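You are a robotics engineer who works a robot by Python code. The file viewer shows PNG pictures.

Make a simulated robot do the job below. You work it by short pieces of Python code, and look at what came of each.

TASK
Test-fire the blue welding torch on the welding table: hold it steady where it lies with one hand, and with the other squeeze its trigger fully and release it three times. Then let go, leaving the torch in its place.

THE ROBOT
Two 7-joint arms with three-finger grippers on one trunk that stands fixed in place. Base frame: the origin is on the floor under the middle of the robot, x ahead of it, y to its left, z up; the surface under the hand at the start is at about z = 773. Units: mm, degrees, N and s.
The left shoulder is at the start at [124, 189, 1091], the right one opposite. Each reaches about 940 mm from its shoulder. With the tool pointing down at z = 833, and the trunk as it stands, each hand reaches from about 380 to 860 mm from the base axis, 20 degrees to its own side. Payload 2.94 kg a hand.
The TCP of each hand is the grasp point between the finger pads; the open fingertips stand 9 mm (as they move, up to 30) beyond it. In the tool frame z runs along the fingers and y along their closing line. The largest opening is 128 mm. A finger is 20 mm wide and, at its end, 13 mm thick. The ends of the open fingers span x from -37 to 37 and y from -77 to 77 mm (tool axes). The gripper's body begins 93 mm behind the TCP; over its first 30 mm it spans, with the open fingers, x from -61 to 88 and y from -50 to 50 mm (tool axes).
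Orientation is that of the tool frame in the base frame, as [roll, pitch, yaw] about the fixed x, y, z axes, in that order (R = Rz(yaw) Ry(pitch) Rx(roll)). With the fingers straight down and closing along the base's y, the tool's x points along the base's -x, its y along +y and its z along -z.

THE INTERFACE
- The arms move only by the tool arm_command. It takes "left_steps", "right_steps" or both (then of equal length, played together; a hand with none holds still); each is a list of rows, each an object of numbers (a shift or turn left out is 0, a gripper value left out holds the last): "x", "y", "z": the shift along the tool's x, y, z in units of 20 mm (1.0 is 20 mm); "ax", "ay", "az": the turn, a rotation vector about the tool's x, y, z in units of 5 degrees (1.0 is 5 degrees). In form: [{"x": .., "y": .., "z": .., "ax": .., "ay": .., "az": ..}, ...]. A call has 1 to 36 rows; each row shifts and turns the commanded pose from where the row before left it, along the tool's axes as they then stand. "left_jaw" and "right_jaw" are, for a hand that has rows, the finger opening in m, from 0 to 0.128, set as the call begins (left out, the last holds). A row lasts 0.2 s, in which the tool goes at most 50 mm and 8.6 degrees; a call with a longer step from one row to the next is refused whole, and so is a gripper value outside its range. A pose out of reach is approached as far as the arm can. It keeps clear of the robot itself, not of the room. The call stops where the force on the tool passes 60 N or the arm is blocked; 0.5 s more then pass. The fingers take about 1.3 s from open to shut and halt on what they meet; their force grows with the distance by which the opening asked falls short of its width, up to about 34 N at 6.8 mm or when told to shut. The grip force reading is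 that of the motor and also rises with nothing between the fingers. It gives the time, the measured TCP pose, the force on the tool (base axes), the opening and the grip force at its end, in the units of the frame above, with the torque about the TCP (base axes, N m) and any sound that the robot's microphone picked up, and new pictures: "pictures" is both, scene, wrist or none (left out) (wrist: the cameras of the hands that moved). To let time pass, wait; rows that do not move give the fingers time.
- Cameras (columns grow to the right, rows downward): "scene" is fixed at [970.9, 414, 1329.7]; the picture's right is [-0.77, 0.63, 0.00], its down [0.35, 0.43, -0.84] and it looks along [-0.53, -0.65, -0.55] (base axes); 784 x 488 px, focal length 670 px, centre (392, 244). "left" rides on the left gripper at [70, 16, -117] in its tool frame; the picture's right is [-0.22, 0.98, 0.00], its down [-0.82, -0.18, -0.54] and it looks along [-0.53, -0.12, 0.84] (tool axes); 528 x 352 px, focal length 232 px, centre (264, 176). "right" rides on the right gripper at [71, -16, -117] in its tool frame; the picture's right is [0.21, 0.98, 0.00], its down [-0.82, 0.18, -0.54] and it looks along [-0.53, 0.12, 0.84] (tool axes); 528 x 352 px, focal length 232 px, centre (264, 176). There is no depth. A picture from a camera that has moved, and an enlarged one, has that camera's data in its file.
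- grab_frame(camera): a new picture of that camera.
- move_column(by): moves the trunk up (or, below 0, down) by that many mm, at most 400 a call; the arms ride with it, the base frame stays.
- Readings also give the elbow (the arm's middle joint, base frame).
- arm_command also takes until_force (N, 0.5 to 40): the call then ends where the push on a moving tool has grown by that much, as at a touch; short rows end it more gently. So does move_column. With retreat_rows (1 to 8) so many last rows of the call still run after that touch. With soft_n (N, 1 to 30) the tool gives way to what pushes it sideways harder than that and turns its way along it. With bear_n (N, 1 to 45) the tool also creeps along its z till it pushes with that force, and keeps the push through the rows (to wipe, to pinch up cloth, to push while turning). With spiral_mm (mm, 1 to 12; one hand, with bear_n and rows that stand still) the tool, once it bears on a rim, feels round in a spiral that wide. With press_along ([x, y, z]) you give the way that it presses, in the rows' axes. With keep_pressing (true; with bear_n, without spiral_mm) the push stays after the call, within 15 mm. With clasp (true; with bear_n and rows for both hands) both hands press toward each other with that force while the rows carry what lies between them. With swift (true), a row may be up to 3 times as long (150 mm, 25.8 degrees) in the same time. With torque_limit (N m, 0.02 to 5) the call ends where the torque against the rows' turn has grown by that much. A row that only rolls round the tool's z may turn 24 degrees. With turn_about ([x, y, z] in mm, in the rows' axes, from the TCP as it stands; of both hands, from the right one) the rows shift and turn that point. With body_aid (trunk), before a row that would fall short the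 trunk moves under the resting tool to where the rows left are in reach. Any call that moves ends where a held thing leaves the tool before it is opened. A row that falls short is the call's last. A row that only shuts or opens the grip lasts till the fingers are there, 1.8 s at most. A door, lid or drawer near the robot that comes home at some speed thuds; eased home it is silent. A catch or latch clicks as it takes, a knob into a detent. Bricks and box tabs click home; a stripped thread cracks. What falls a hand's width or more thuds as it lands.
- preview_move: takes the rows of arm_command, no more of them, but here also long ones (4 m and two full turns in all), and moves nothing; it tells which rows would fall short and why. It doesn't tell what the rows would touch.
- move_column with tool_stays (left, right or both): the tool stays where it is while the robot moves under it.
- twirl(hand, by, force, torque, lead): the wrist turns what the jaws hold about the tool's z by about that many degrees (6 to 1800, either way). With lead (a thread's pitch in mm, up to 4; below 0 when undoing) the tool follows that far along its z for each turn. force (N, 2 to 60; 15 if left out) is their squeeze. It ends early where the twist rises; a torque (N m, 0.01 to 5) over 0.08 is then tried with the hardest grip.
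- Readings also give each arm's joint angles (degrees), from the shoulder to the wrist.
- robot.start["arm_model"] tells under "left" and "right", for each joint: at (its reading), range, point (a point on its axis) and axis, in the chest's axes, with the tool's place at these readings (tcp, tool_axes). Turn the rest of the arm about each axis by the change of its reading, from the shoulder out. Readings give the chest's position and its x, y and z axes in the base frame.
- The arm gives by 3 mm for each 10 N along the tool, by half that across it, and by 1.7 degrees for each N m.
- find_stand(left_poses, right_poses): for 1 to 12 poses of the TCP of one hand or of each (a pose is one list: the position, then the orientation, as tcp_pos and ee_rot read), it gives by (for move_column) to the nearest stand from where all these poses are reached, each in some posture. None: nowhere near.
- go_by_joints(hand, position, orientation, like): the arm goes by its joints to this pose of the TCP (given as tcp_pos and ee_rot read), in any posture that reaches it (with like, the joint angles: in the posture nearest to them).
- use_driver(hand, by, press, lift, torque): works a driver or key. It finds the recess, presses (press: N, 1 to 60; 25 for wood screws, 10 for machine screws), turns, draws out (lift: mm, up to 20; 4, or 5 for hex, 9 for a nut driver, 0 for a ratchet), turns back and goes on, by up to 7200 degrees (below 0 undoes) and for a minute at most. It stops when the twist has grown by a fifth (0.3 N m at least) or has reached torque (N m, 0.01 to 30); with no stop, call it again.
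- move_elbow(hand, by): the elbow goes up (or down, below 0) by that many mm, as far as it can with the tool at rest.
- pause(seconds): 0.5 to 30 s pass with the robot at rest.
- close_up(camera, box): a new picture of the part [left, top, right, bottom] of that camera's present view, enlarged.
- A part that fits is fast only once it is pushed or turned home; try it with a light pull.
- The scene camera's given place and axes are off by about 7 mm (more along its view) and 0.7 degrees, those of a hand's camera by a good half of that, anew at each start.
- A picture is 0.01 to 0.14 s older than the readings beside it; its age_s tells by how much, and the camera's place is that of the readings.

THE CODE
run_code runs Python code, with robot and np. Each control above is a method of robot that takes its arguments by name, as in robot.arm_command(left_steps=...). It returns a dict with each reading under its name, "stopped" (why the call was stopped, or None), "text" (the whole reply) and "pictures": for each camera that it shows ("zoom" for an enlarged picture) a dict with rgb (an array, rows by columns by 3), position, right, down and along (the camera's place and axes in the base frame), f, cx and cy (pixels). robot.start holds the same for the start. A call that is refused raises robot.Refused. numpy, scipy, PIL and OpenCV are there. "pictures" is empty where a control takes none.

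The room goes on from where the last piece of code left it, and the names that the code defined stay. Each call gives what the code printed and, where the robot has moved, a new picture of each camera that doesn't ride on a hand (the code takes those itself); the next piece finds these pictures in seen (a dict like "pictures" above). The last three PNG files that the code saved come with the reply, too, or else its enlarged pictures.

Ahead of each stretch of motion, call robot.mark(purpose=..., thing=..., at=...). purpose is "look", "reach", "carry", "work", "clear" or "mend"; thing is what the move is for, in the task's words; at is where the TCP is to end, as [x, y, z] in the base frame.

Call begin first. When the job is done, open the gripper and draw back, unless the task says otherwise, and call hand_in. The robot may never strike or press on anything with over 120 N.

Request:
begin()

```text
The code runs in /workdir/runs/start0.
time: 0.0
left_tcp_pos: [528.6, 153.4, 1059.9]
left_ee_rot: [-179.9, 0.0, -179.8]
left_force: [-1.0, -0.8, 0.1]
left_wrist_torque: [-0.01, 0.01, 0.04]
left_gripper_width: 127.9
left_finger_force: 0.0
left_joint angles: [117.1, 72.1, -45.0, 109.4, 107.1, -115.2, 69.9]
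left_elbow: [397.4, 425.2, 1146.6]
right_tcp_pos: [488.6, -263.4, 1037.2]
right_ee_rot: [-180.0, 0.0, 179.9]
right_force: [0.3, 0.7, 0.5]
right_wrist_torque: [-0.01, -0.03, 0.03]
right_gripper_width: 128.0
right_finger_force: 0.2
right_joint angles: [94.9, 88.0, -25.4, 117.1, -71.4, 115.2, -121.3]
right_elbow: [305.6, -504.7, 1123.7]
trunk travel left (down, up): [-291.0, 256.0]
chest position: [74.8, -1.2, 1090.3]
chest axes: [[0.8192, -0.0002, -0.5735], [0.0002, 1.0, 0.0], [0.5735, -0.0001, 0.8192]]
at 0 s; pictures: scene
```

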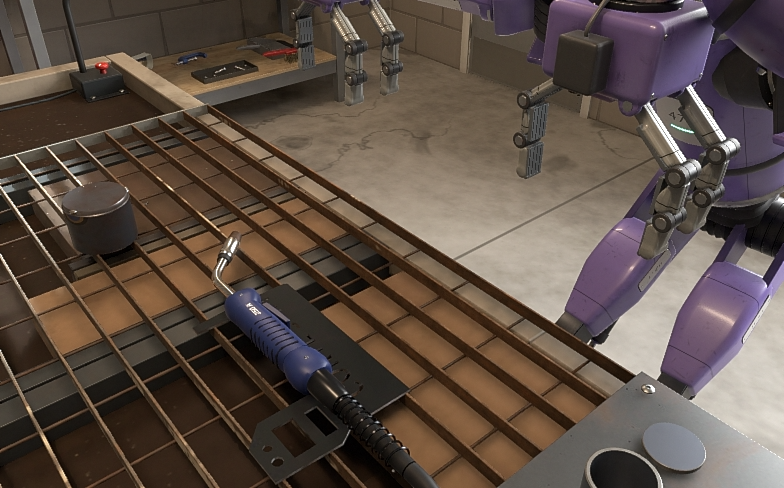

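```python
from PIL import Image
print(robot.start.keys())
print(robot.start['arm_model'])
def save(p,name,s=1):
    im=Image.fromarray(p['rgb'])
    if s!=1: im=im.resize((int(im.width*s),int(im.height*s)),Image.LANCZOS)
    im.save(name)
z=robot.close_up(camera='scene',box=[180,210,420,420])
Z0=z['pictures']['zoom'];save(Z0,'z0.png')
print({k:v for k,v in Z0.items() if k!='rgb'},Z0['rgb'].shape)
L0=robot.grab_frame(camera='left')['pictures']['left'];save(L0,'l0.png',2)
R0=robot.grab_frame(camera='right')['pictures']['right'];save(R0,'r0.png',2)
S0=robot.start['pictures']['scene']
for p in (L0,R0,S0):print({k:v for k,v in p.items() if k!='rgb'})
```

```text
dict_keys(['stopped', 'text', 'time', 'left_tcp_pos', 'left_ee_rot', 'left_force', 'left_wrist_torque', 'left_gripper_width', 'left_finger_force', 'left_joint angles', 'left_elbow', 'right_tcp_pos', 'right_ee_rot', 'right_force', 'right_wrist_torque', 'right_gripper_width', 'right_finger_force', 'right_joint angles', 'right_elbow', 'trunk travel left (down, up)', 'chest position', 'chest axes', 'pictures', 'arm_model'])
{'left': {'at': [117.15, 72.08, -45.03, 109.4, 107.14, -115.17, 69.89], 'range': [[-66.0, 170.0], [-23.0, 147.0], [-147.0, 147.0], [2.0, 144.0], [-164.0, 164.0], [-115.0, 115.0], [-172.0, 172.0]], 'point': [[20.0, 125.6, 0.0], [39.2, 189.3, 30.0], [95.1, 266.2, 83.8], [231.5, 425.1, 232.2], [249.8, 347.8, 311.0], [252.5, 153.7, 431.6], [284.0, 153.7, 386.5]], 'axis': [[0.0, -0.9553, -0.2955], [-0.4563, -0.263, 0.8501], [-0.5118, -0.704, -0.4925], [0.8373, -0.2802, -0.4695], [-0.0116, 0.8494, -0.5276], [-0.7691, -0.3448, -0.5382], [-0.5735, 0.0004, 0.8192]], 'slides': [False, False, False, False, False, False, False], 'tcp': [389.0, 153.6, 236.6], 'tool_axes': [[-0.8192, -0.0011, -0.5735], [-0.0007, 1.0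, -0.001], [0.5735, -0.0004, -0.8192]]}, 'right': {'at': [94.89, 88.0, -25.37, 117.05, -71.43, 115.16, -121.29], 'range': [[-66.0, 170.0], [-23.0, 147.0], [-147.0, 147.0], [2.0, 144.0], [-164.0, 164.0], [-115.0, 115.0], [-172.0, 172.0]], 'point': [[20.0, -125.6, 0.0], [41.5, -191.7, 22.4], [77.3, -289.3, 55.8], [170.9, -504.2, 160.3], [199.9, -440.2, 247.5], [232.2, -263.8, 389.0], [263.8, -263.7, 343.9]], 'axis': [[0.0, -0.9553, 0.2955], [0.0852, -0.2944, -0.9519], [0.3275, -0.894, 0.3058], [-0.8868, -0.1791, 0.4262], [0.1415, 0.7724, 0.6191], [-0.6995, 0.5206, -0.4896], [0.5738, 0.0008, -0.819]], 'slides': [False, False, False, False, False, False, False], 'tcp': [368.8, -263.6, 194.0], 'tool_axes': [[-0.819, 0.0015, -0.5738], [0.0007, 1.0, 0.0015], [0.5738, 0.0008, -0.819]]}}
{'position': array([ 970.9,  414. , 1329.7]), 'right': array([-0.773 ,  0.6344,  0.    ]), 'down': array([ 0.349 ,  0.4253, -0.8351]), 'along': array([-0.5298, -0.6455, -0.5502]), 'f': 1557.8, 'cx': 605.8, 'cy': 79.0, 'age_s': 0.024} (488, 784, 3)
{'position': array([ 459.4,  169.9, 1176.6]), 'right': array([ 0.213 ,  0.9771, -0.    ]), 'down': array([ 0.8223, -0.1792,  0.5402]), 'along': array([ 0.5278, -0.1151, -0.8415]), 'f': 231.9, 'cx': 264.0, 'cy': 176.0, 'age_s': 0.031}
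{'position': array([ 415.7, -278.4, 1153.6]), 'right': array([-2.133e-01,  9.770e-01, -1.000e-04]), 'down': array([0.8213, 0.1794, 0.5416]), 'along': array([ 0.5291,  0.1154, -0.8407]), 'f': 231.9, 'cx': 264.0, 'cy': 176.0, 'age_s': 0.036}
{'position': array([ 970.9,  414. , 1329.7]), 'right': array([-0.773 ,  0.6344,  0.    ]), 'down': array([ 0.349 ,  0.4253, -0.8351]), 'along': array([-0.5298, -0.6455, -0.5502]), 'f': 670.4, 'cx': 392.0, 'cy': 244.0, 'age_s': 0.024}
at 0 s; pictures: z0.png, l0.png, r0.png
```

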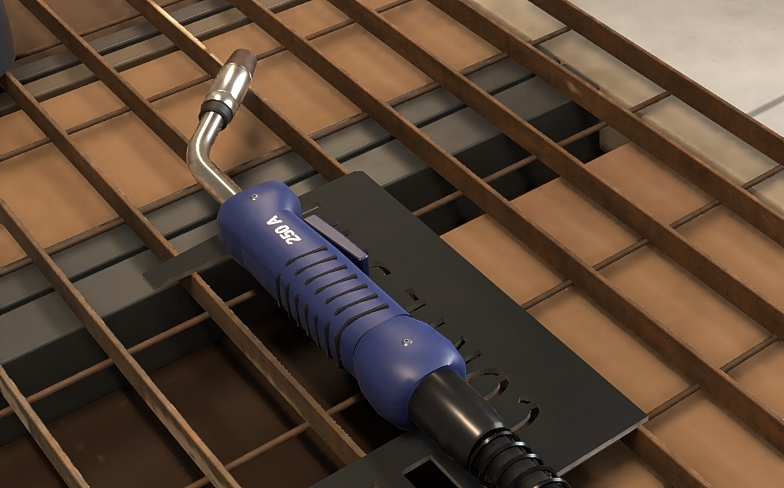

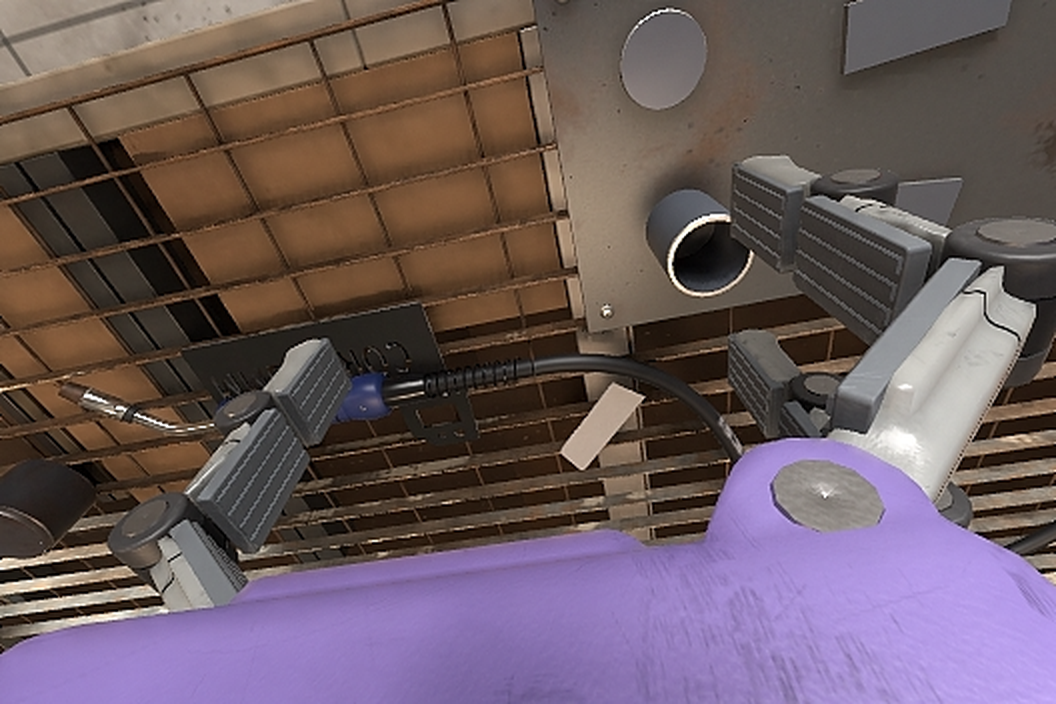

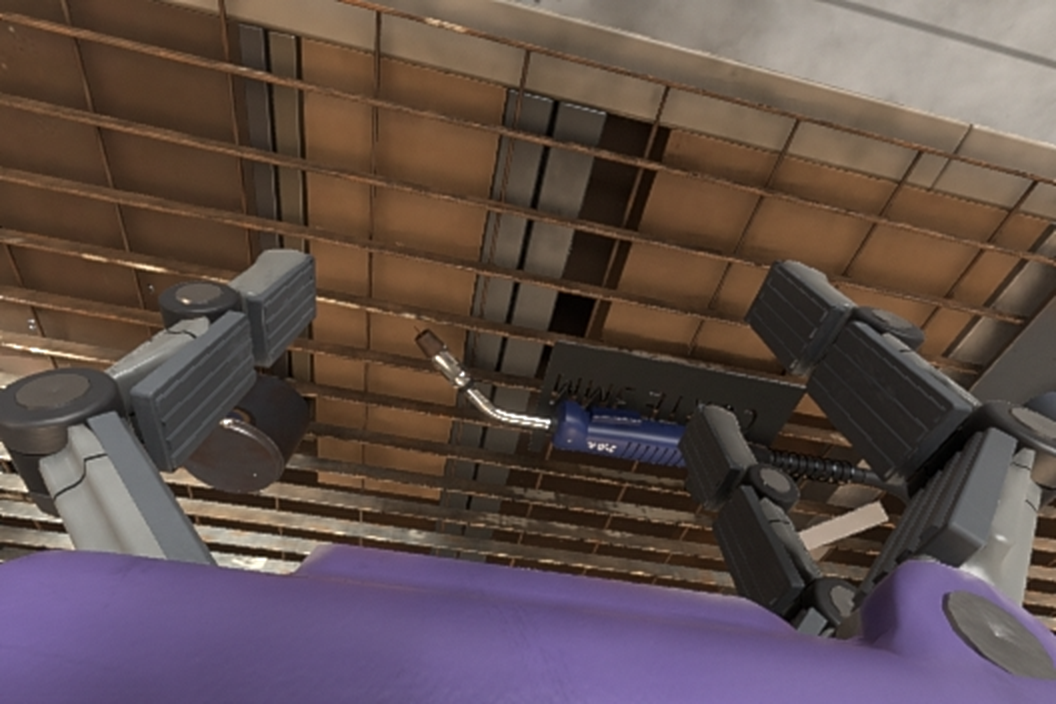

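```python
Z1=robot.close_up(camera='scene',box=[210,275,340,365])['pictures']['zoom'];save(Z1,'z1.png',1.5)
Z2=robot.close_up(camera='right',box=[260,180,360,250])['pictures']['zoom'];save(Z2,'z2.png',2)
Z3=robot.close_up(camera='left',box=[90,150,250,240])['pictures']['zoom'];save(Z3,'z3.png',2)
for p in (Z1,Z2,Z3):print({k:v for k,v in p.items() if k!='rgb'},p['rgb'].shape)
```

```text
{'position': array([ 970.9,  414. , 1329.7]), 'right': array([-0.773 ,  0.6344,  0.    ]), 'down': array([ 0.349 ,  0.4253, -0.8351]), 'along': array([-0.5298, -0.6455, -0.5502]), 'f': 3635.0, 'cx': 1026.4, 'cy': -168.1, 'age_s': 0.024} (488, 784, 3)
{'position': array([ 415.7, -278.4, 1153.6]), 'right': array([-2.133e-01,  9.770e-01, -1.000e-04]), 'down': array([0.8213, 0.1794, 0.5416]), 'along': array([ 0.5291,  0.1154, -0.8407]), 'f': 1166.1, 'cx': 32.7, 'cy': -20.1, 'age_s': 0.036} (352, 528, 3)
{'position': array([ 459.4,  169.9, 1176.6]), 'right': array([ 0.213 ,  0.9771, -0.    ]), 'down': array([ 0.8223, -0.1792,  0.5402]), 'along': array([ 0.5278, -0.1151, -0.8415]), 'f': 765.3, 'cx': 574.2, 'cy': 113.3, 'age_s': 0.031} (352, 528, 3)
at 0 s; pictures: z1.png, z2.png, z3.png
```

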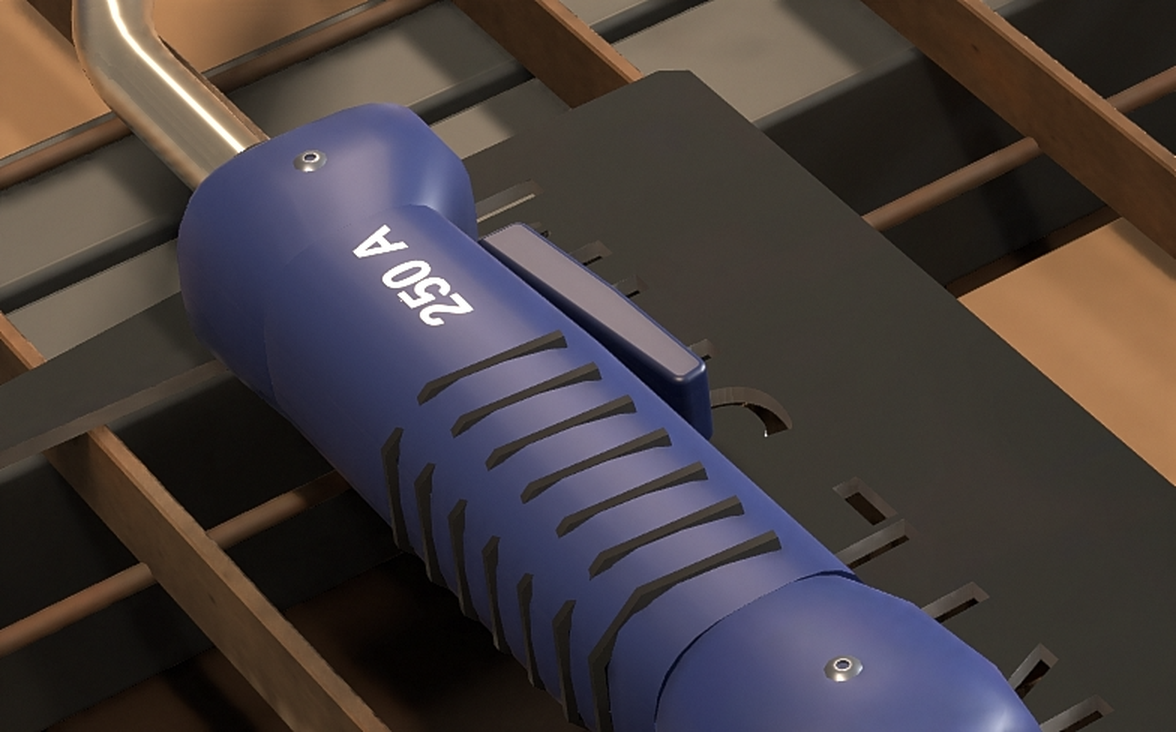

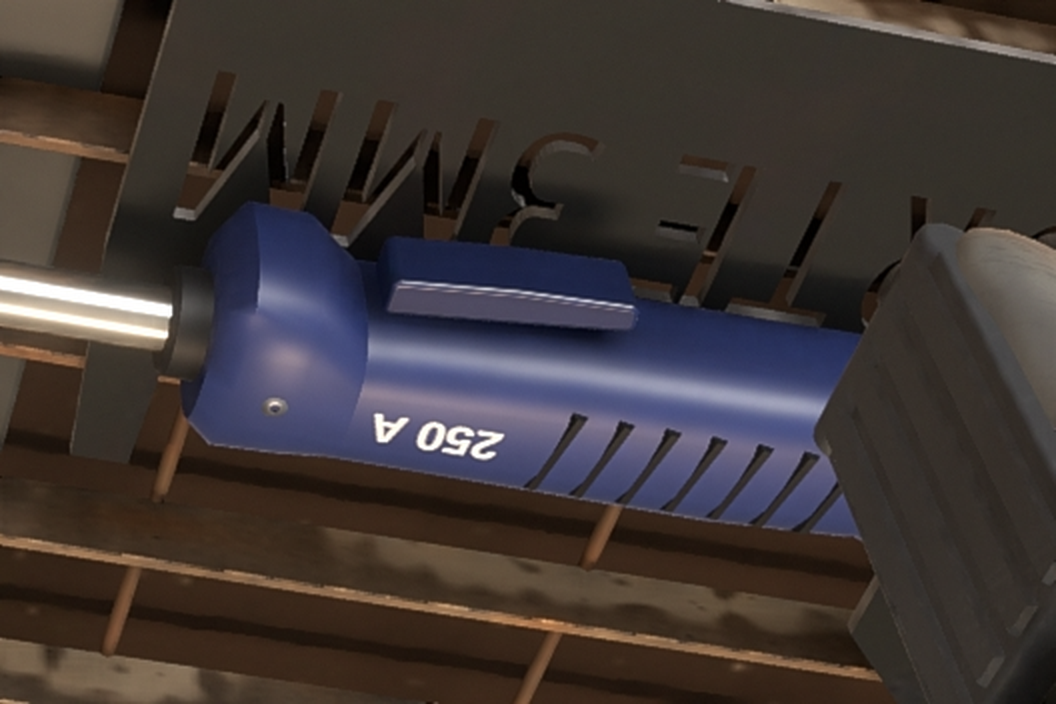

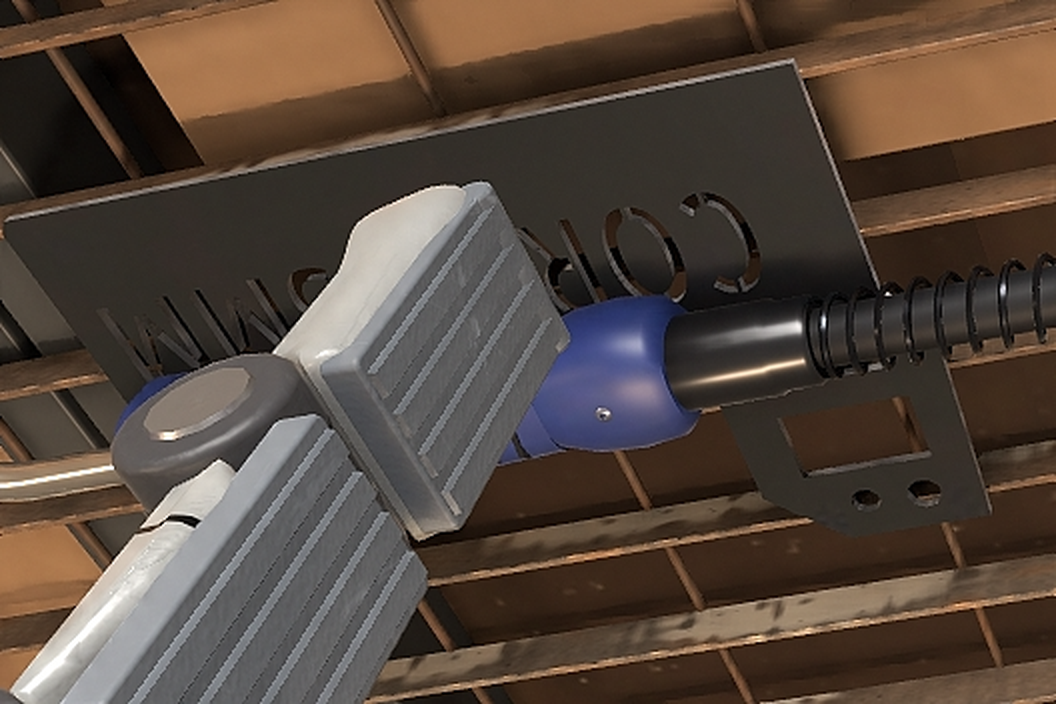

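```python
np.set_printoptions(precision=1,suppress=True)
def ray(p,u,v,s=1):
    u/=s;v/=s
    d=p['along']+p['right']*(u-p['cx'])/p['f']+p['down']*(v-p['cy'])/p['f']
    return np.array(p['position'],float),d/np.linalg.norm(d)
def tri(*rs):
    A=np.zeros((3,3));b=np.zeros(3)
    for o,d in rs:
        M=np.eye(3)-np.outer(d,d);A+=M;b+=M@o
    x=np.linalg.solve(A,b)
    return x,[round(float(np.linalg.norm(np.cross(x-o,d))),1) for o,d in rs]
def onz(r,z):
    o,d=r;return o+d*(z-o[2])/d[2]
def proj(p,X):
    d=np.array(X)-p['position'];w=d@p['along']
    return np.array([p['cx']+p['f']*(d@p['right'])/w,p['cy']+p['f']*(d@p['down'])/w])
print('front screw',tri(ray(Z1,310,158,1.5),ray(Z2,274,406,2)))
print('rear screw',tri(ray(Z1,843,665,1.5),ray(Z3,603,413,2)))
print('trig front top',tri(ray(Z1,521,223,1.5),ray(Z2,396,283,2)))
print('trig rear top',tri(ray(Z1,703,363,1.5),ray(Z2,634,308,2)))
print('A apex',tri(ray(Z1,355,252,1.5),ray(Z2,381,443,2)))
print('plate corner R',tri(ray(Z0,648,417),ray(Z3,794,60,2),ray(R0,808,388,2)))
print('plate corner L',tri(ray(Z1,690,70,1.5),ray(Z3,8,216,2),ray(R0,557,342,2)))
print('tip',tri(ray(Z0,245,52),ray(L0,60,388,2),ray(R0,423,335,2)))
```

```text
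front screw (array([ 705.5, -181.2,  841.2]), [6.8, 6.8])
rear screw (array([705.1, -48.6, 835.4]), [4.5, 4.5])
trig front top (array([ 682.1, -163.6,  828.9]), [6.7, 6.7])
trig rear top (array([ 678.1, -119.4,  829.2]), [6.8, 6.8])
A apex (array([ 710.7, -159.1,  840.4]), [6.6, 6.6])
plate corner R (array([623.2,  33.5, 802.4]), [7.9, 3.0, 5.4])
plate corner L (array([ 625.1, -210.5,  800.2]), [8.8, 4.7, 4.6])
tip (array([ 630.6, -327.6,  823.1]), [10.7, 4.5, 7.0])
at 0 s; pictures: none, as the robot has not moved
```

```python
print('plate corner R',tri(ray(Z3,794,60,2),ray(R0,808,388,2)))
print('plate corner L',tri(ray(Z3,8,216,2),ray(R0,557,342,2)))
print('tip',tri(ray(L0,60,388,2),ray(R0,423,335,2)))
Z4=robot.close_up(camera='right',box=[195,150,305,223])['pictures']['zoom'];save(Z4,'z4.png',2)
Z5=robot.close_up(camera='left',box=[15,160,125,233])['pictures']['zoom'];save(Z5,'z5.png',2)
Z6=robot.close_up(camera='right',box=[360,180,510,280])['pictures']['zoom'];save(Z6,'z6.png',2)
```

```text
plate corner R (array([619.8,  36.8, 803.7]), [0.7, 0.7])
plate corner L (array([ 622.3, -206.6,  798.9]), [0.5, 0.5])
tip (array([ 625.3, -321.4,  824.2]), [0.1, 0.1])
at 0 s; pictures: z4.png, z5.png, z6.png
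```

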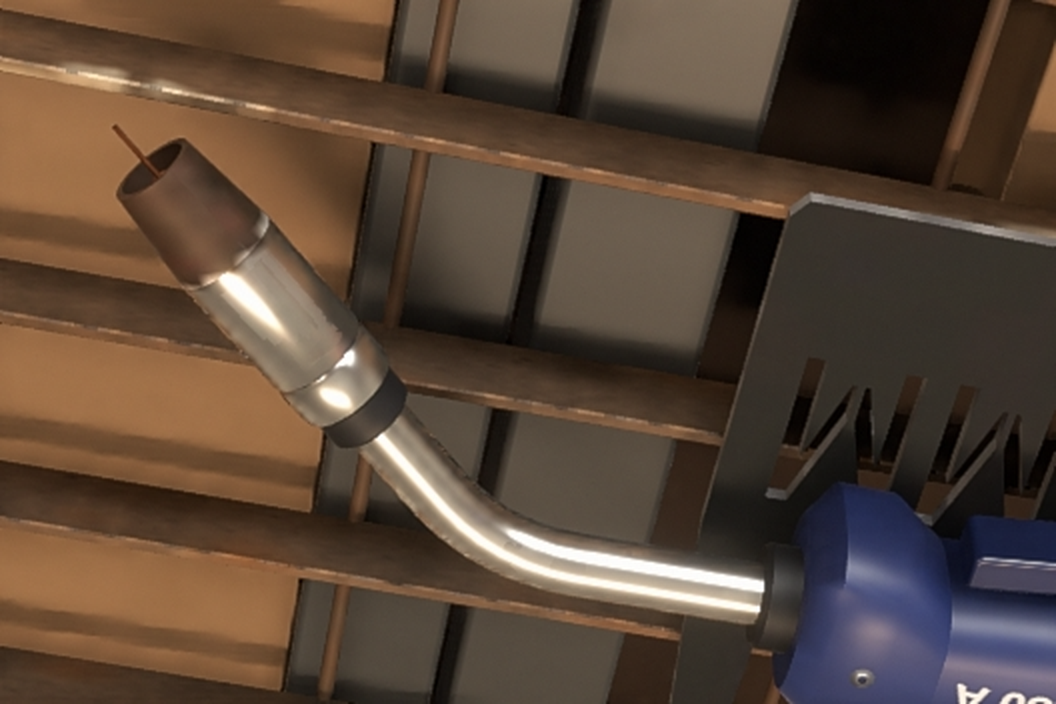

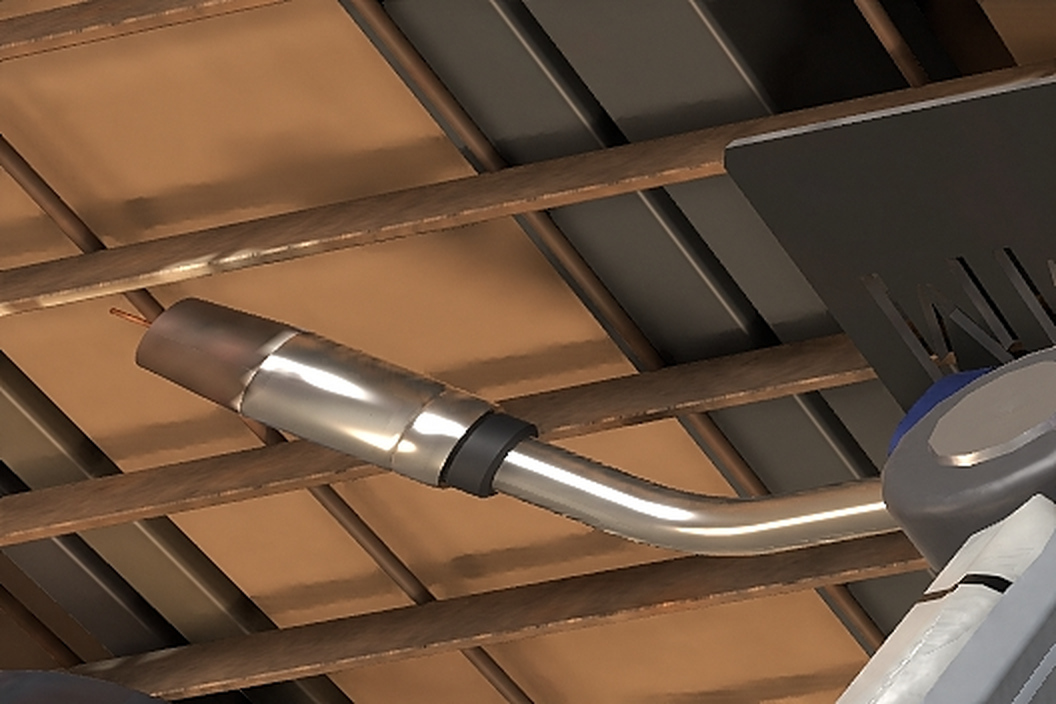

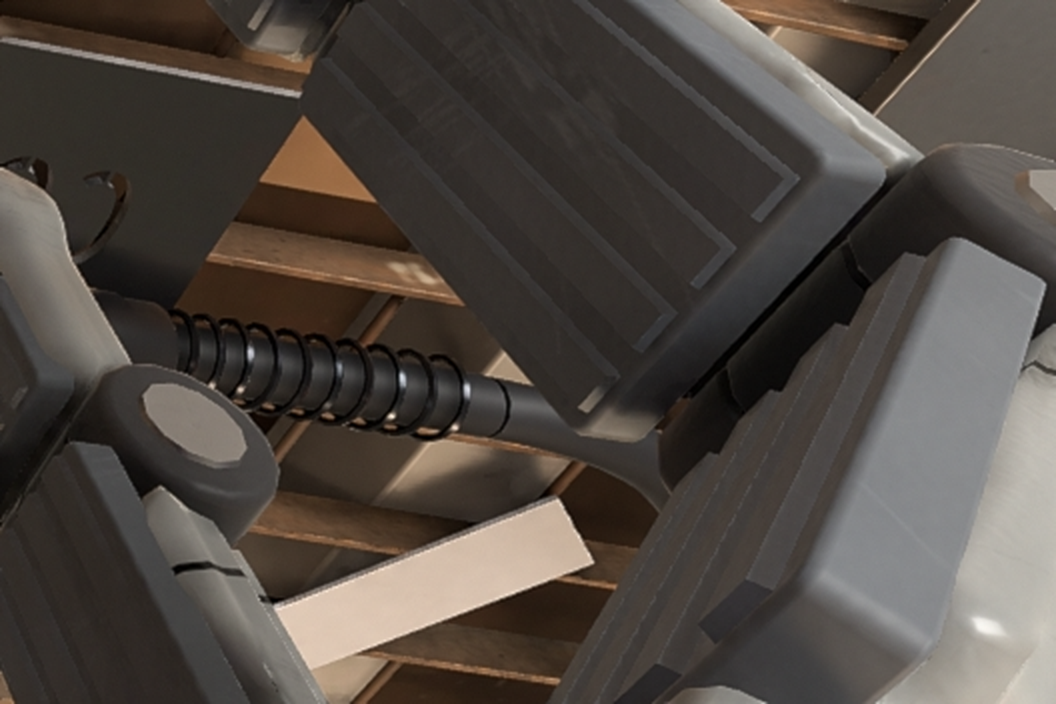

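```python
Z7=robot.close_up(camera='scene',box=[240,335,440,488])['pictures']['zoom'];save(Z7,'z7.png',1.5)
Z8=robot.close_up(camera='scene',box=[440,0,784,270])['pictures']['zoom'];save(Z8,'z8.png',1.5)
Z9=robot.close_up(camera='scene',box=[170,215,300,300])['pictures']['zoom'];save(Z9,'z9.png',1.5)
```

```text
at 0 s; pictures: z7.png, z8.png, z9.png
```

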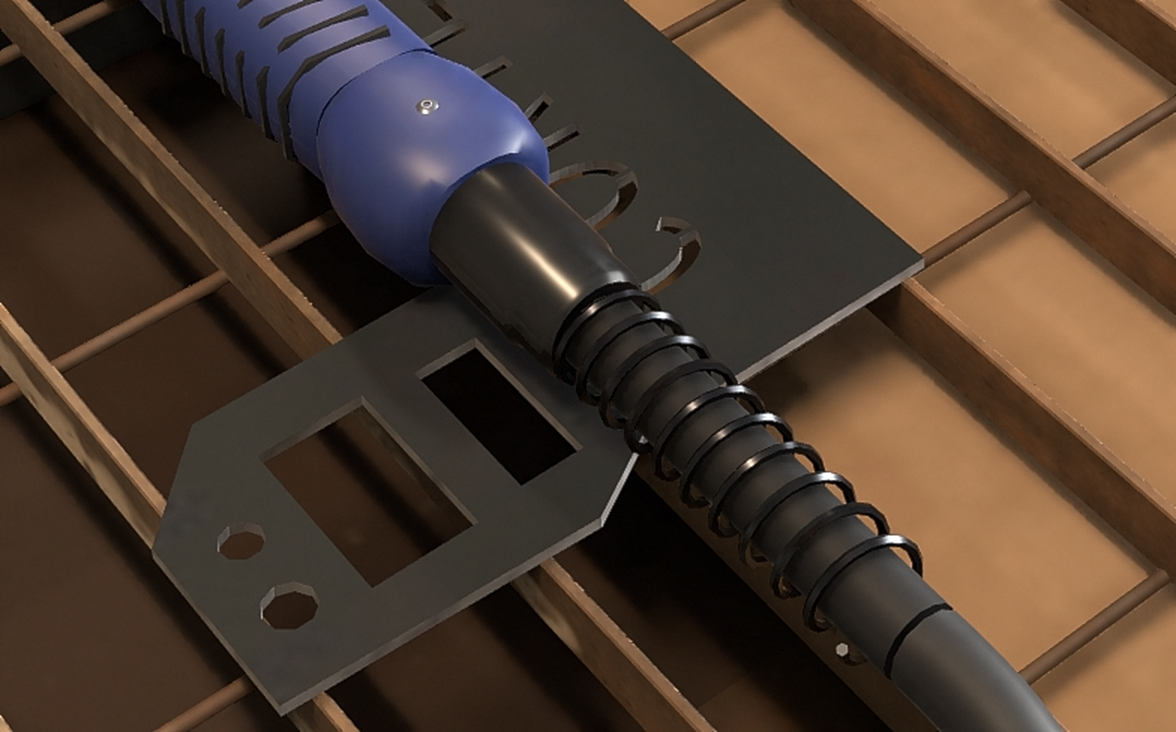

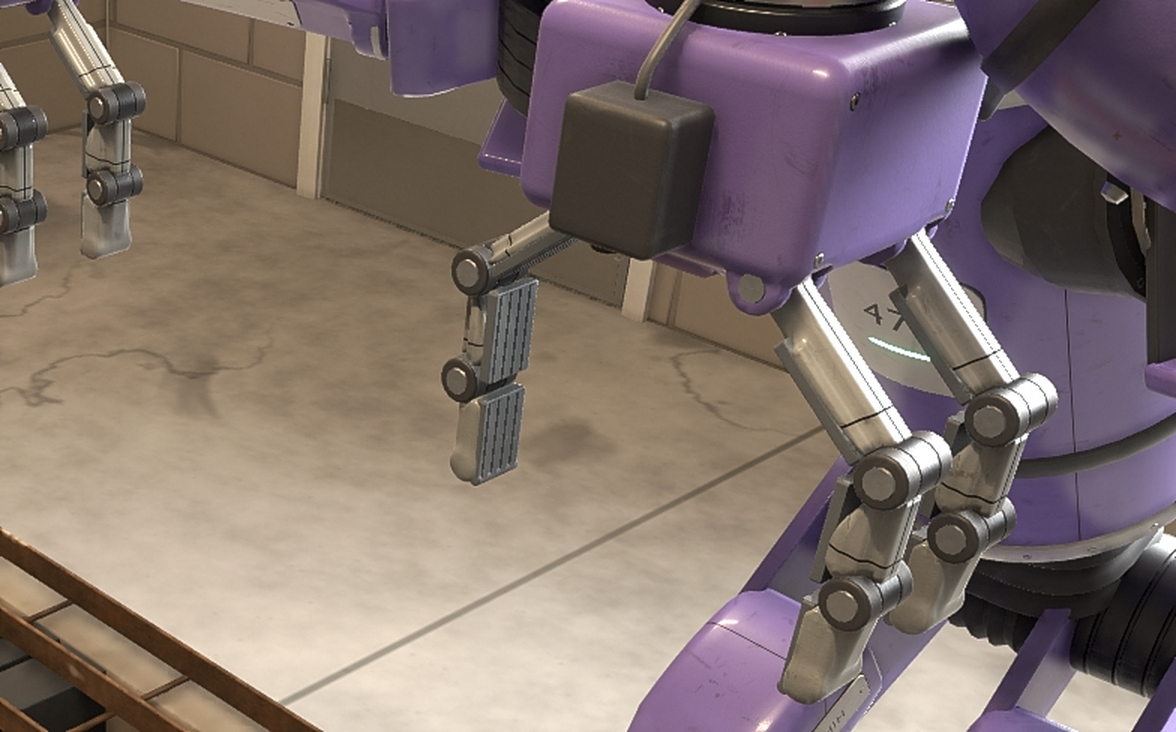

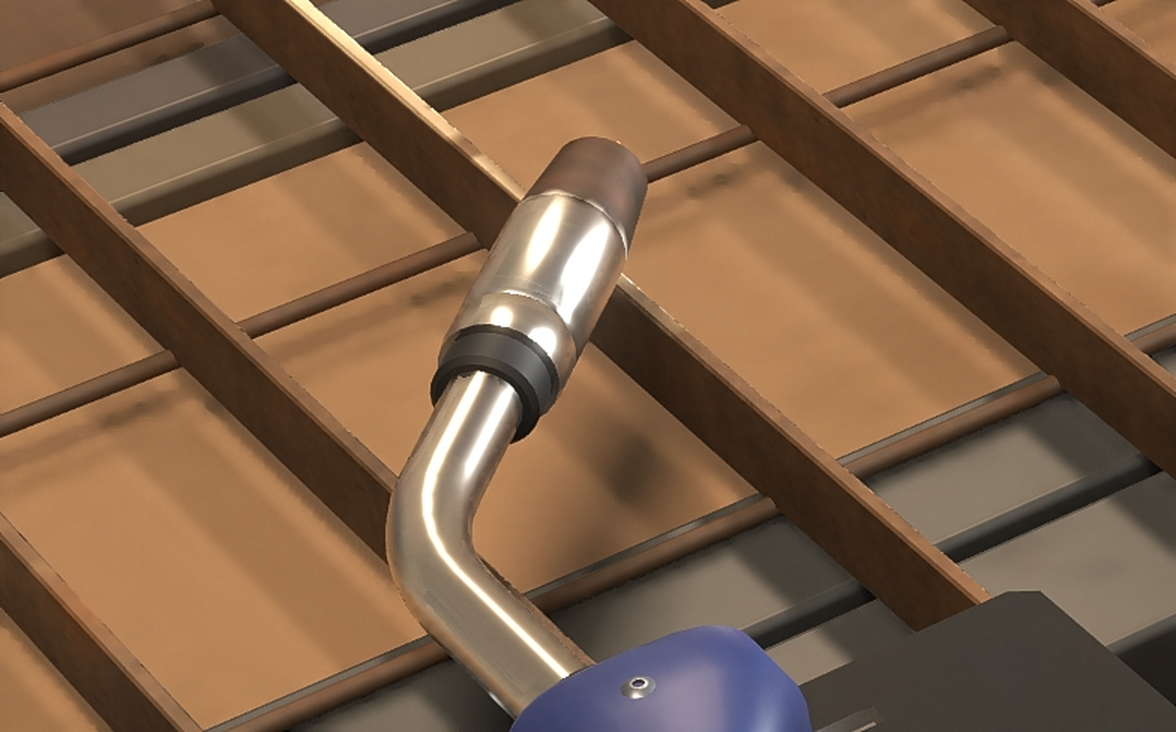

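```python
from scipy.optimize import least_squares
from scipy.spatial.transform import Rotation as Rot
cam={'S':S0,'L':L0,'R':R0}
obs={
'fs':[('S',Z1,310,158,1.5),('R',Z2,274,406,2)],
'rs':[('S',Z1,843,665,1.5),('L',Z3,603,413,2)],
'tf':[('S',Z1,521,223,1.5),('R',Z2,396,283,2)],
'tr':[('S',Z1,703,363,1.5),('R',Z2,634,308,2)],
'tfi':[('S',Z1,484,238,1.5),('R',Z2,387,311,2)],
'tri':[('S',Z1,680,380,1.5),('R',Z2,631,329,2)],
'A':[('S',Z1,355,252,1.5),('R',Z2,381,443,2)],
'pR':[('S',Z7,923,260,1.5),('L',Z3,794,63,2)],
'pL1':[('S',Z1,690,70,1.5),('L',Z5,736,147,2),('R',Z4,809,201,2)],
'pL2':[('S',Z1,657,71,1.5),('L',Z5,725,160,2),('R',Z4,790,216,2)],
'wire':[('L',Z5,111,310,2),('R',Z4,114,126,2)],
'h1':[('S',Z7,241,541,1.5),('L',Z3,865,499,2)],
'h2':[('S',Z7,289,606,1.5),('L',Z3,925,493,2)],
'pc':[('S',Z7,280,706,1.5),('L',Z3,990,513,2)],
'w1':[('S',Z7,261,459,1.5),('L',Z3,804,475,2)],
'w2':[('S',Z7,373,588,1.5),('L',Z3,930,453,2)],
's1':[('R',Z6,558,499,2),('L',L0,614,382,2)],
's2':[('R',Z6,594,563,2),('L',L0,644,397,2)],
'pe':[('S',Z0,143,274,1),('R',Z2,71,455,2)],
}
def corr(p,c):
    q=dict(p);R=Rot.from_rotvec(np.radians(c[3:])).as_matrix()
    q['position']=p['position']+c[:3]
    for k in('right','down','along'):q[k]=R@p[k]
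    return q
names=list(obs)
X0=np.array([tri(*[ray(p,u,v,s) for _,p,u,v,s in obs[n]])[0] for n in names])
plate=['pR','pL1','pL2','pe']
known=[(np.array([528.6+10,153.4-64,1059.9-9]),Z8,477,486,1.5),(np.array([528.6-10,153.4-64,1059.9-9]),Z8,517,468,1.5)]
def res(x):
    C=dict(zip('SLR',x[:18].reshape(3,6)));X=x[18:].reshape(-1,3);r=[]
    for n,P in zip(names,X):
        for c,p,u,v,s in obs[n]:
            q=corr(p,C[c]);r+=list((proj(q,P)-np.array([u,v])/s)/p['f']*np.linalg.norm(P-q['position'])/0.5)
    for P,p,u,v,s in known:
        q=corr(p,C['S']);r+=list((proj(q,P)-np.array([u,v])/s)/p['f']*np.linalg.norm(P-q['position'])/1.5)
    for c in 'SLR':
        k=1 if c=='S' else .55
        r+=list(C[c][:3]/(5*k))+list(C[c][3:]/(.45*k))
    zs=np.array([X[names.index(n)][2] for n in plate]);r+=list((zs-zs.mean())/.5)
    return np.array(r)
sol=least_squares(res,np.r_[np.zeros(18),X0.ravel()],loss='soft_l1')
C=dict(zip('SLR',sol.x[:18].reshape(3,6)));PX=dict(zip(names,sol.x[18:].reshape(-1,3)))
np.set_printoptions(precision=2)
print(C);print(np.abs(sol.fun).max(),sol.cost)
np.set_printoptions(precision=1)
for n in names:print(n,PX[n])
import cv2
def ortho(p,z,x0=600,x1=800,y0=-260,y1=140,s=3):
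    ys,xs=np.meshgrid(np.arange(y0,y1,1/s),np.arange(x0,x1,1/s))
    d=np.stack([xs,ys,np.full_like(xs,z)],-1)-p['position'];w=d@p['along']
    u=p['cx']+p['f']*(d@p['right'])/w-.5;v=p['cy']+p['f']*(d@p['down'])/w-.5
    im=cv2.remap(p['rgb'],u.astype('f4'),v.astype('f4'),cv2.INTER_CUBIC)
    im=(255*(im/255.)**.7).astype('u1').copy()
    for x in range(x0,x1,20):cv2.line(im,(0,(x-x0)*s),(12,(x-x0)*s),(0,255,0));cv2.putText(im,str(x),(14,(x-x0)*s+4),0,.4,(0,255,0))
    for y in range(y0,y1,20):cv2.line(im,((y-y0)*s,0),((y-y0)*s,12),(0,255,0));cv2.putText(im,str(y),((y-y0)*s-12,24),0,.4,(0,255,0))
    return im
Image.fromarray(ortho(corr(Z0,C['S']),800)).save('o1.png')
Image.fromarray(ortho(corr(R0,C['R']),800)).save('o2.png')
```

```text
{'S': array([-5.12, -1.88,  1.27,  0.48, -0.08, -0.67]), 'L': array([-1.86,  1.33,  4.38, -0.03,  0.15, -0.03]), 'R': array([ 1.77, -0.62, -1.07, -0.14,  0.12,  0.04])}
1.5918033243611973 9.241485648066627
fs [ 698.8 -179.5  840.3]
rs [698.8 -42.  840.1]
tf [ 676.  -161.6  827.7]
tr [ 672.6 -117.6  827.7]
tfi [ 682.3 -161.5  828.2]
tri [ 677.2 -116.4  827.9]
A [ 704.2 -157.6  839.4]
pR [620.9  35.3 802.1]
pL1 [ 620.6 -206.9  802. ]
pL2 [ 623.7 -210.6  802.1]
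wire [ 619.5 -330.9  823.1]
h1 [778.8   4.4 801.6]
h2 [780.   24.8 802.1]
pc [793.7  43.2 801.5]
w1 [764.4 -11.7 801.5]
w2 [764.4  31.1 801.2]
s1 [746.9 196.3 803. ]
s2 [770.4 224.  805.3]
pe [ 754.6 -204.7  802.5]
at 0 s; pictures: o1.png, o2.png
```

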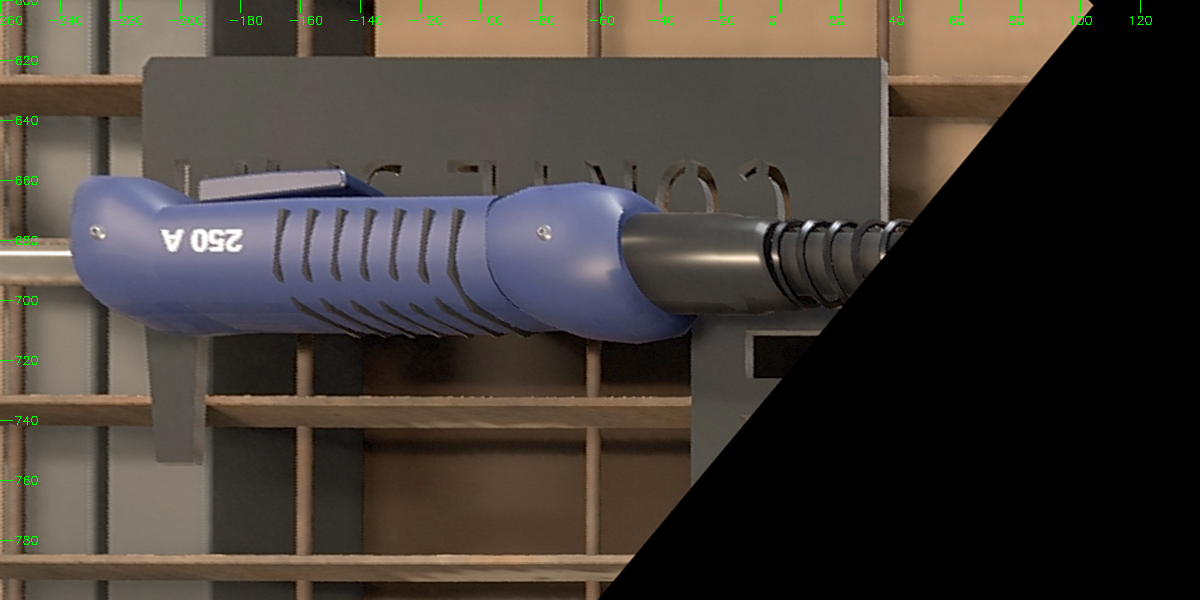

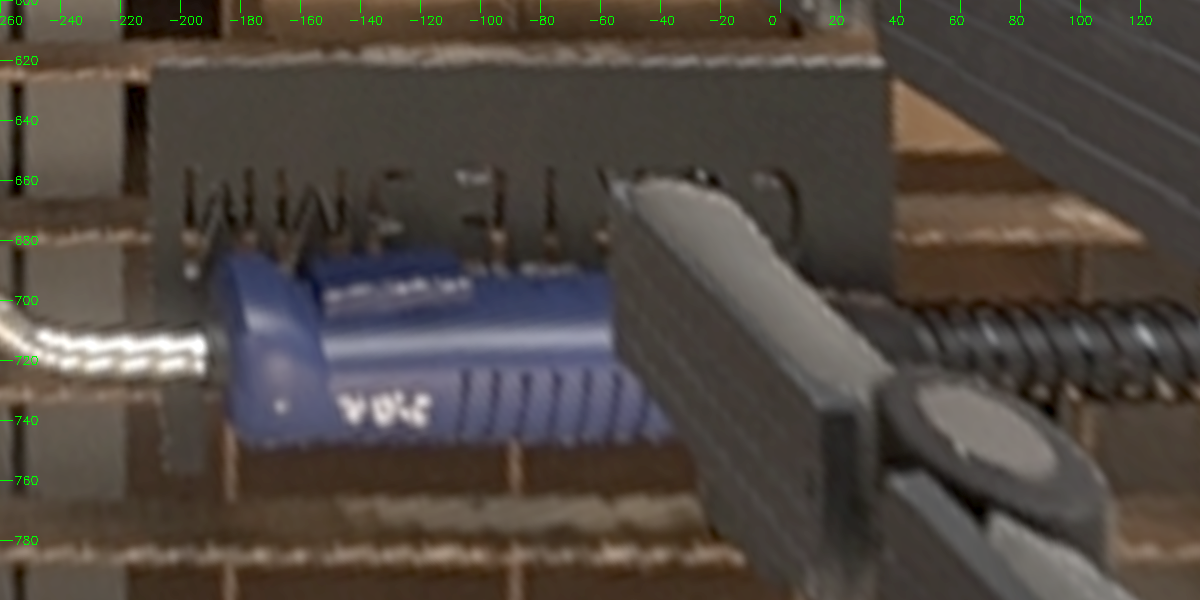

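```python
q=corr(Z8,C['S']);T=np.array([528.6,153.4,1059.9])
def onp(r,k,v):
    o,d=r;return o+d*(v-o[k])/d[k]
print('body corner',onp(ray(q,826,72,1.5),1,T[1]+47)-T,onp(ray(q,803,280,1.5),1,T[1]+47)-T)
for uv in [(567,95),(675,120),(655,258),(549,230)]:print('box',onp(ray(q,*uv,1.5),0,T[0]+61)-T)
for uv in [(751,289),(878,484),(841,606),(790,695)]:print('finger',onp(ray(q,*uv,1.5),0,T[0]+38)-T)
for uv in [(467,272),(457,380),(470,484)]:print('thumb',onp(ray(q,*uv,1.5),0,T[0]+11)-T)
def Rof(rpy):return Rot.from_euler('xyz',rpy,degrees=True).as_matrix()
def Rt(th):
    # tool x ~ +Y, tool y = +X ; th>0 leans the body toward -Y
    t=np.radians(th);return np.array([[0,np.cos(t),np.sin(t)],[1,0,0],[0,np.sin(t),-np.cos(t)]]).T
def rows(p0,R0_,poses):
    out=[];p=np.array(p0,float);R=R0_
    for p1,R1 in poses:
        d=R.T@(p1-p)/20;a=np.degrees(Rot.from_matrix(R.T@R1).as_rotvec())/5
        out.append(dict(x=float(d[0]),y=float(d[1]),z=float(d[2]),ax=float(a[0]),ay=float(a[1]),az=float(a[2])));p=np.array(p1,float);R=R1
    return out
def lin(p0,Ra,p1,Rb,n,ease=False):
    rv=Rot.from_matrix(Ra.T@Rb).as_rotvec();o=[]
    for i in range(1,n+1):
        s=i/n
        if ease:s=.5*s+.5*(3*s*s-2*s**3)
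        o.append((np.array(p0)+(np.array(p1)-np.array(p0))*s,Ra@Rot.from_rotvec(rv*s).as_matrix()))
    return o
st=robot.start
def pose(r,h):return np.array(r[h+'_tcp_pos'],float),Rof(r[h+'_ee_rot'])
def prev(yl,tl,yr,tr):
    RL=Rt(-tl);RR=Rt(tr)
    pl=np.array([700,yl,805+37*np.sin(np.radians(tl))])-30*RL[:,2]
    pr=np.array([699,yr,803+37*np.sin(np.radians(tr))])-30*RR[:,2]
    a=rows(*pose(st,'left'),lin(*pose(st,'left'),pl-80*RL[:,2]+[0,60,0],RL,12)+lin(pl-80*RL[:,2]+[0,60,0],RL,pl,RL,8))
    b=rows(*pose(st,'right'),lin(*pose(st,'right'),pr-80*RR[:,2],RR,12)+lin(pr-80*RR[:,2],RR,pr,RR,8))
    return robot.preview_move(left_steps=a,right_steps=b)
for a in [(-44,0,-128,0),(-44,15,-128,15),(-44,15,-128,22),(-28,10,-128,18),(15,5,-128,8)]:
    print(a,prev(*a)['text'])
```

```text
body corner [ 50.5  47.  155.3] [ 39.8  47.  103.5]
box [ 61.  -13.9 138.1]
box [ 61.   17.6 139.5]
box [ 61.   18.8 105.8]
box [ 61.  -13.5 103.6]
finger [38.  32.9 96.2]
finger [38.  77.4 59.5]
finger [38.  76.4 23.7]
finger [38.  69.1 -8.1]
thumb [ 11.  -77.7  59.9]
thumb [ 11.  -76.6  24. ]
thumb [ 11.  -66.3  -9.1]
(-44, 0, -128, 0) every row is in reach
(-44, 15, -128, 15) every row is in reach
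(-44, 15, -128, 22) every row is in reach
(-28, 10, -128, 18) every row is in reach
(15, 5, -128, 8) every row is in reach
at 0 s; pictures: scene
```

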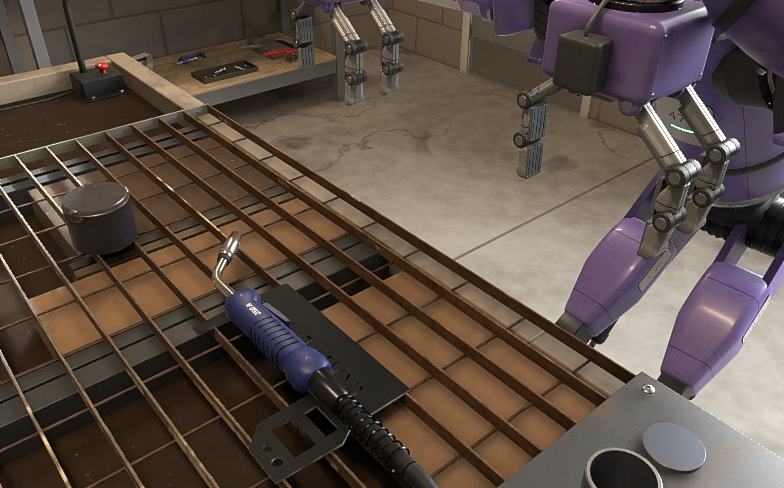

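```python
TL,TR=10,18
RL=Rt(-TL);RR=Rt(TR)
gl=np.array([700,-44,805+37*np.sin(np.radians(TL))])-30*RL[:,2]
gr=np.array([699.5,-129,804.5+37*np.sin(np.radians(TR))])-30*RR[:,2]
hl=gl-60*RL[:,2];hr=gr-65*RR[:,2]
print(gl,gr,hl,hr)
a=rows(*pose(st,'left'),lin(*pose(st,'left'),hl,RL,15,True))
b=rows(*pose(st,'right'),lin(*pose(st,'right'),hr,RR,15,True))
pv=robot.preview_move(left_steps=a,right_steps=b)['text'];print(pv)
assert 'every row' in pv
robot.mark(purpose='reach',thing='blue welding torch',at=[float(v) for v in gl])
r1=robot.arm_command(left_steps=a,right_steps=b,left_jaw=0.074,right_jaw=0.072,pictures='both')
print(r1['text'])
L1=r1['pictures']['left'];R1=r1['pictures']['right']
save(L1,'l1.png',2);save(R1,'r1.png',2)
```

```text
[700.  -38.8 841. ] [ 699.5 -138.3  844.5] [700.  -28.4 900.1] [ 699.5 -158.4  906.3]
every row is in reach
time: 3.5
left_tcp_pos: [699.9, -28.8, 899.4]
left_ee_rot: [-179.8, 10.0, 89.7]
left_force: [-0.3, 0.0, 0.6]
left_wrist_torque: [0.01, -0.02, -0.02]
left_gripper_width: 74.5
left_finger_force: 0.0
left_joint angles: [115.7, 41.7, -60.3, 71.5, 88.5, -92.8, -35.5]
left_elbow: [484.0, 261.3, 1073.4]
right_tcp_pos: [699.7, -157.5, 904.7]
right_ee_rot: [-179.9, -17.9, 89.8]
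right_force: [-0.1, -1.0, -0.2]
right_wrist_torque: [0.02, -0.01, -0.03]
right_gripper_width: 71.6
right_finger_force: 0.0
right_joint angles: [103.6, 64.1, -50.7, 78.8, -82.7, 91.1, -51.4]
right_elbow: [417.0, -404.9, 1064.1]
left joints allow a turn about the tool's z of: [130.0, -210.0]
right joints allow a turn about the tool's z of: [220.0, -120.0]
trunk travel left (down, up): [-291.0, 256.0]
chest position: [74.8, -1.3, 1090.5]
chest axes: [[0.8193, 0.0, -0.5734], [0.0, 1.0, 0.0001], [0.5734, 0.0, 0.8193]]
at 4 s; pictures: scene, l1.png, r1.png
```

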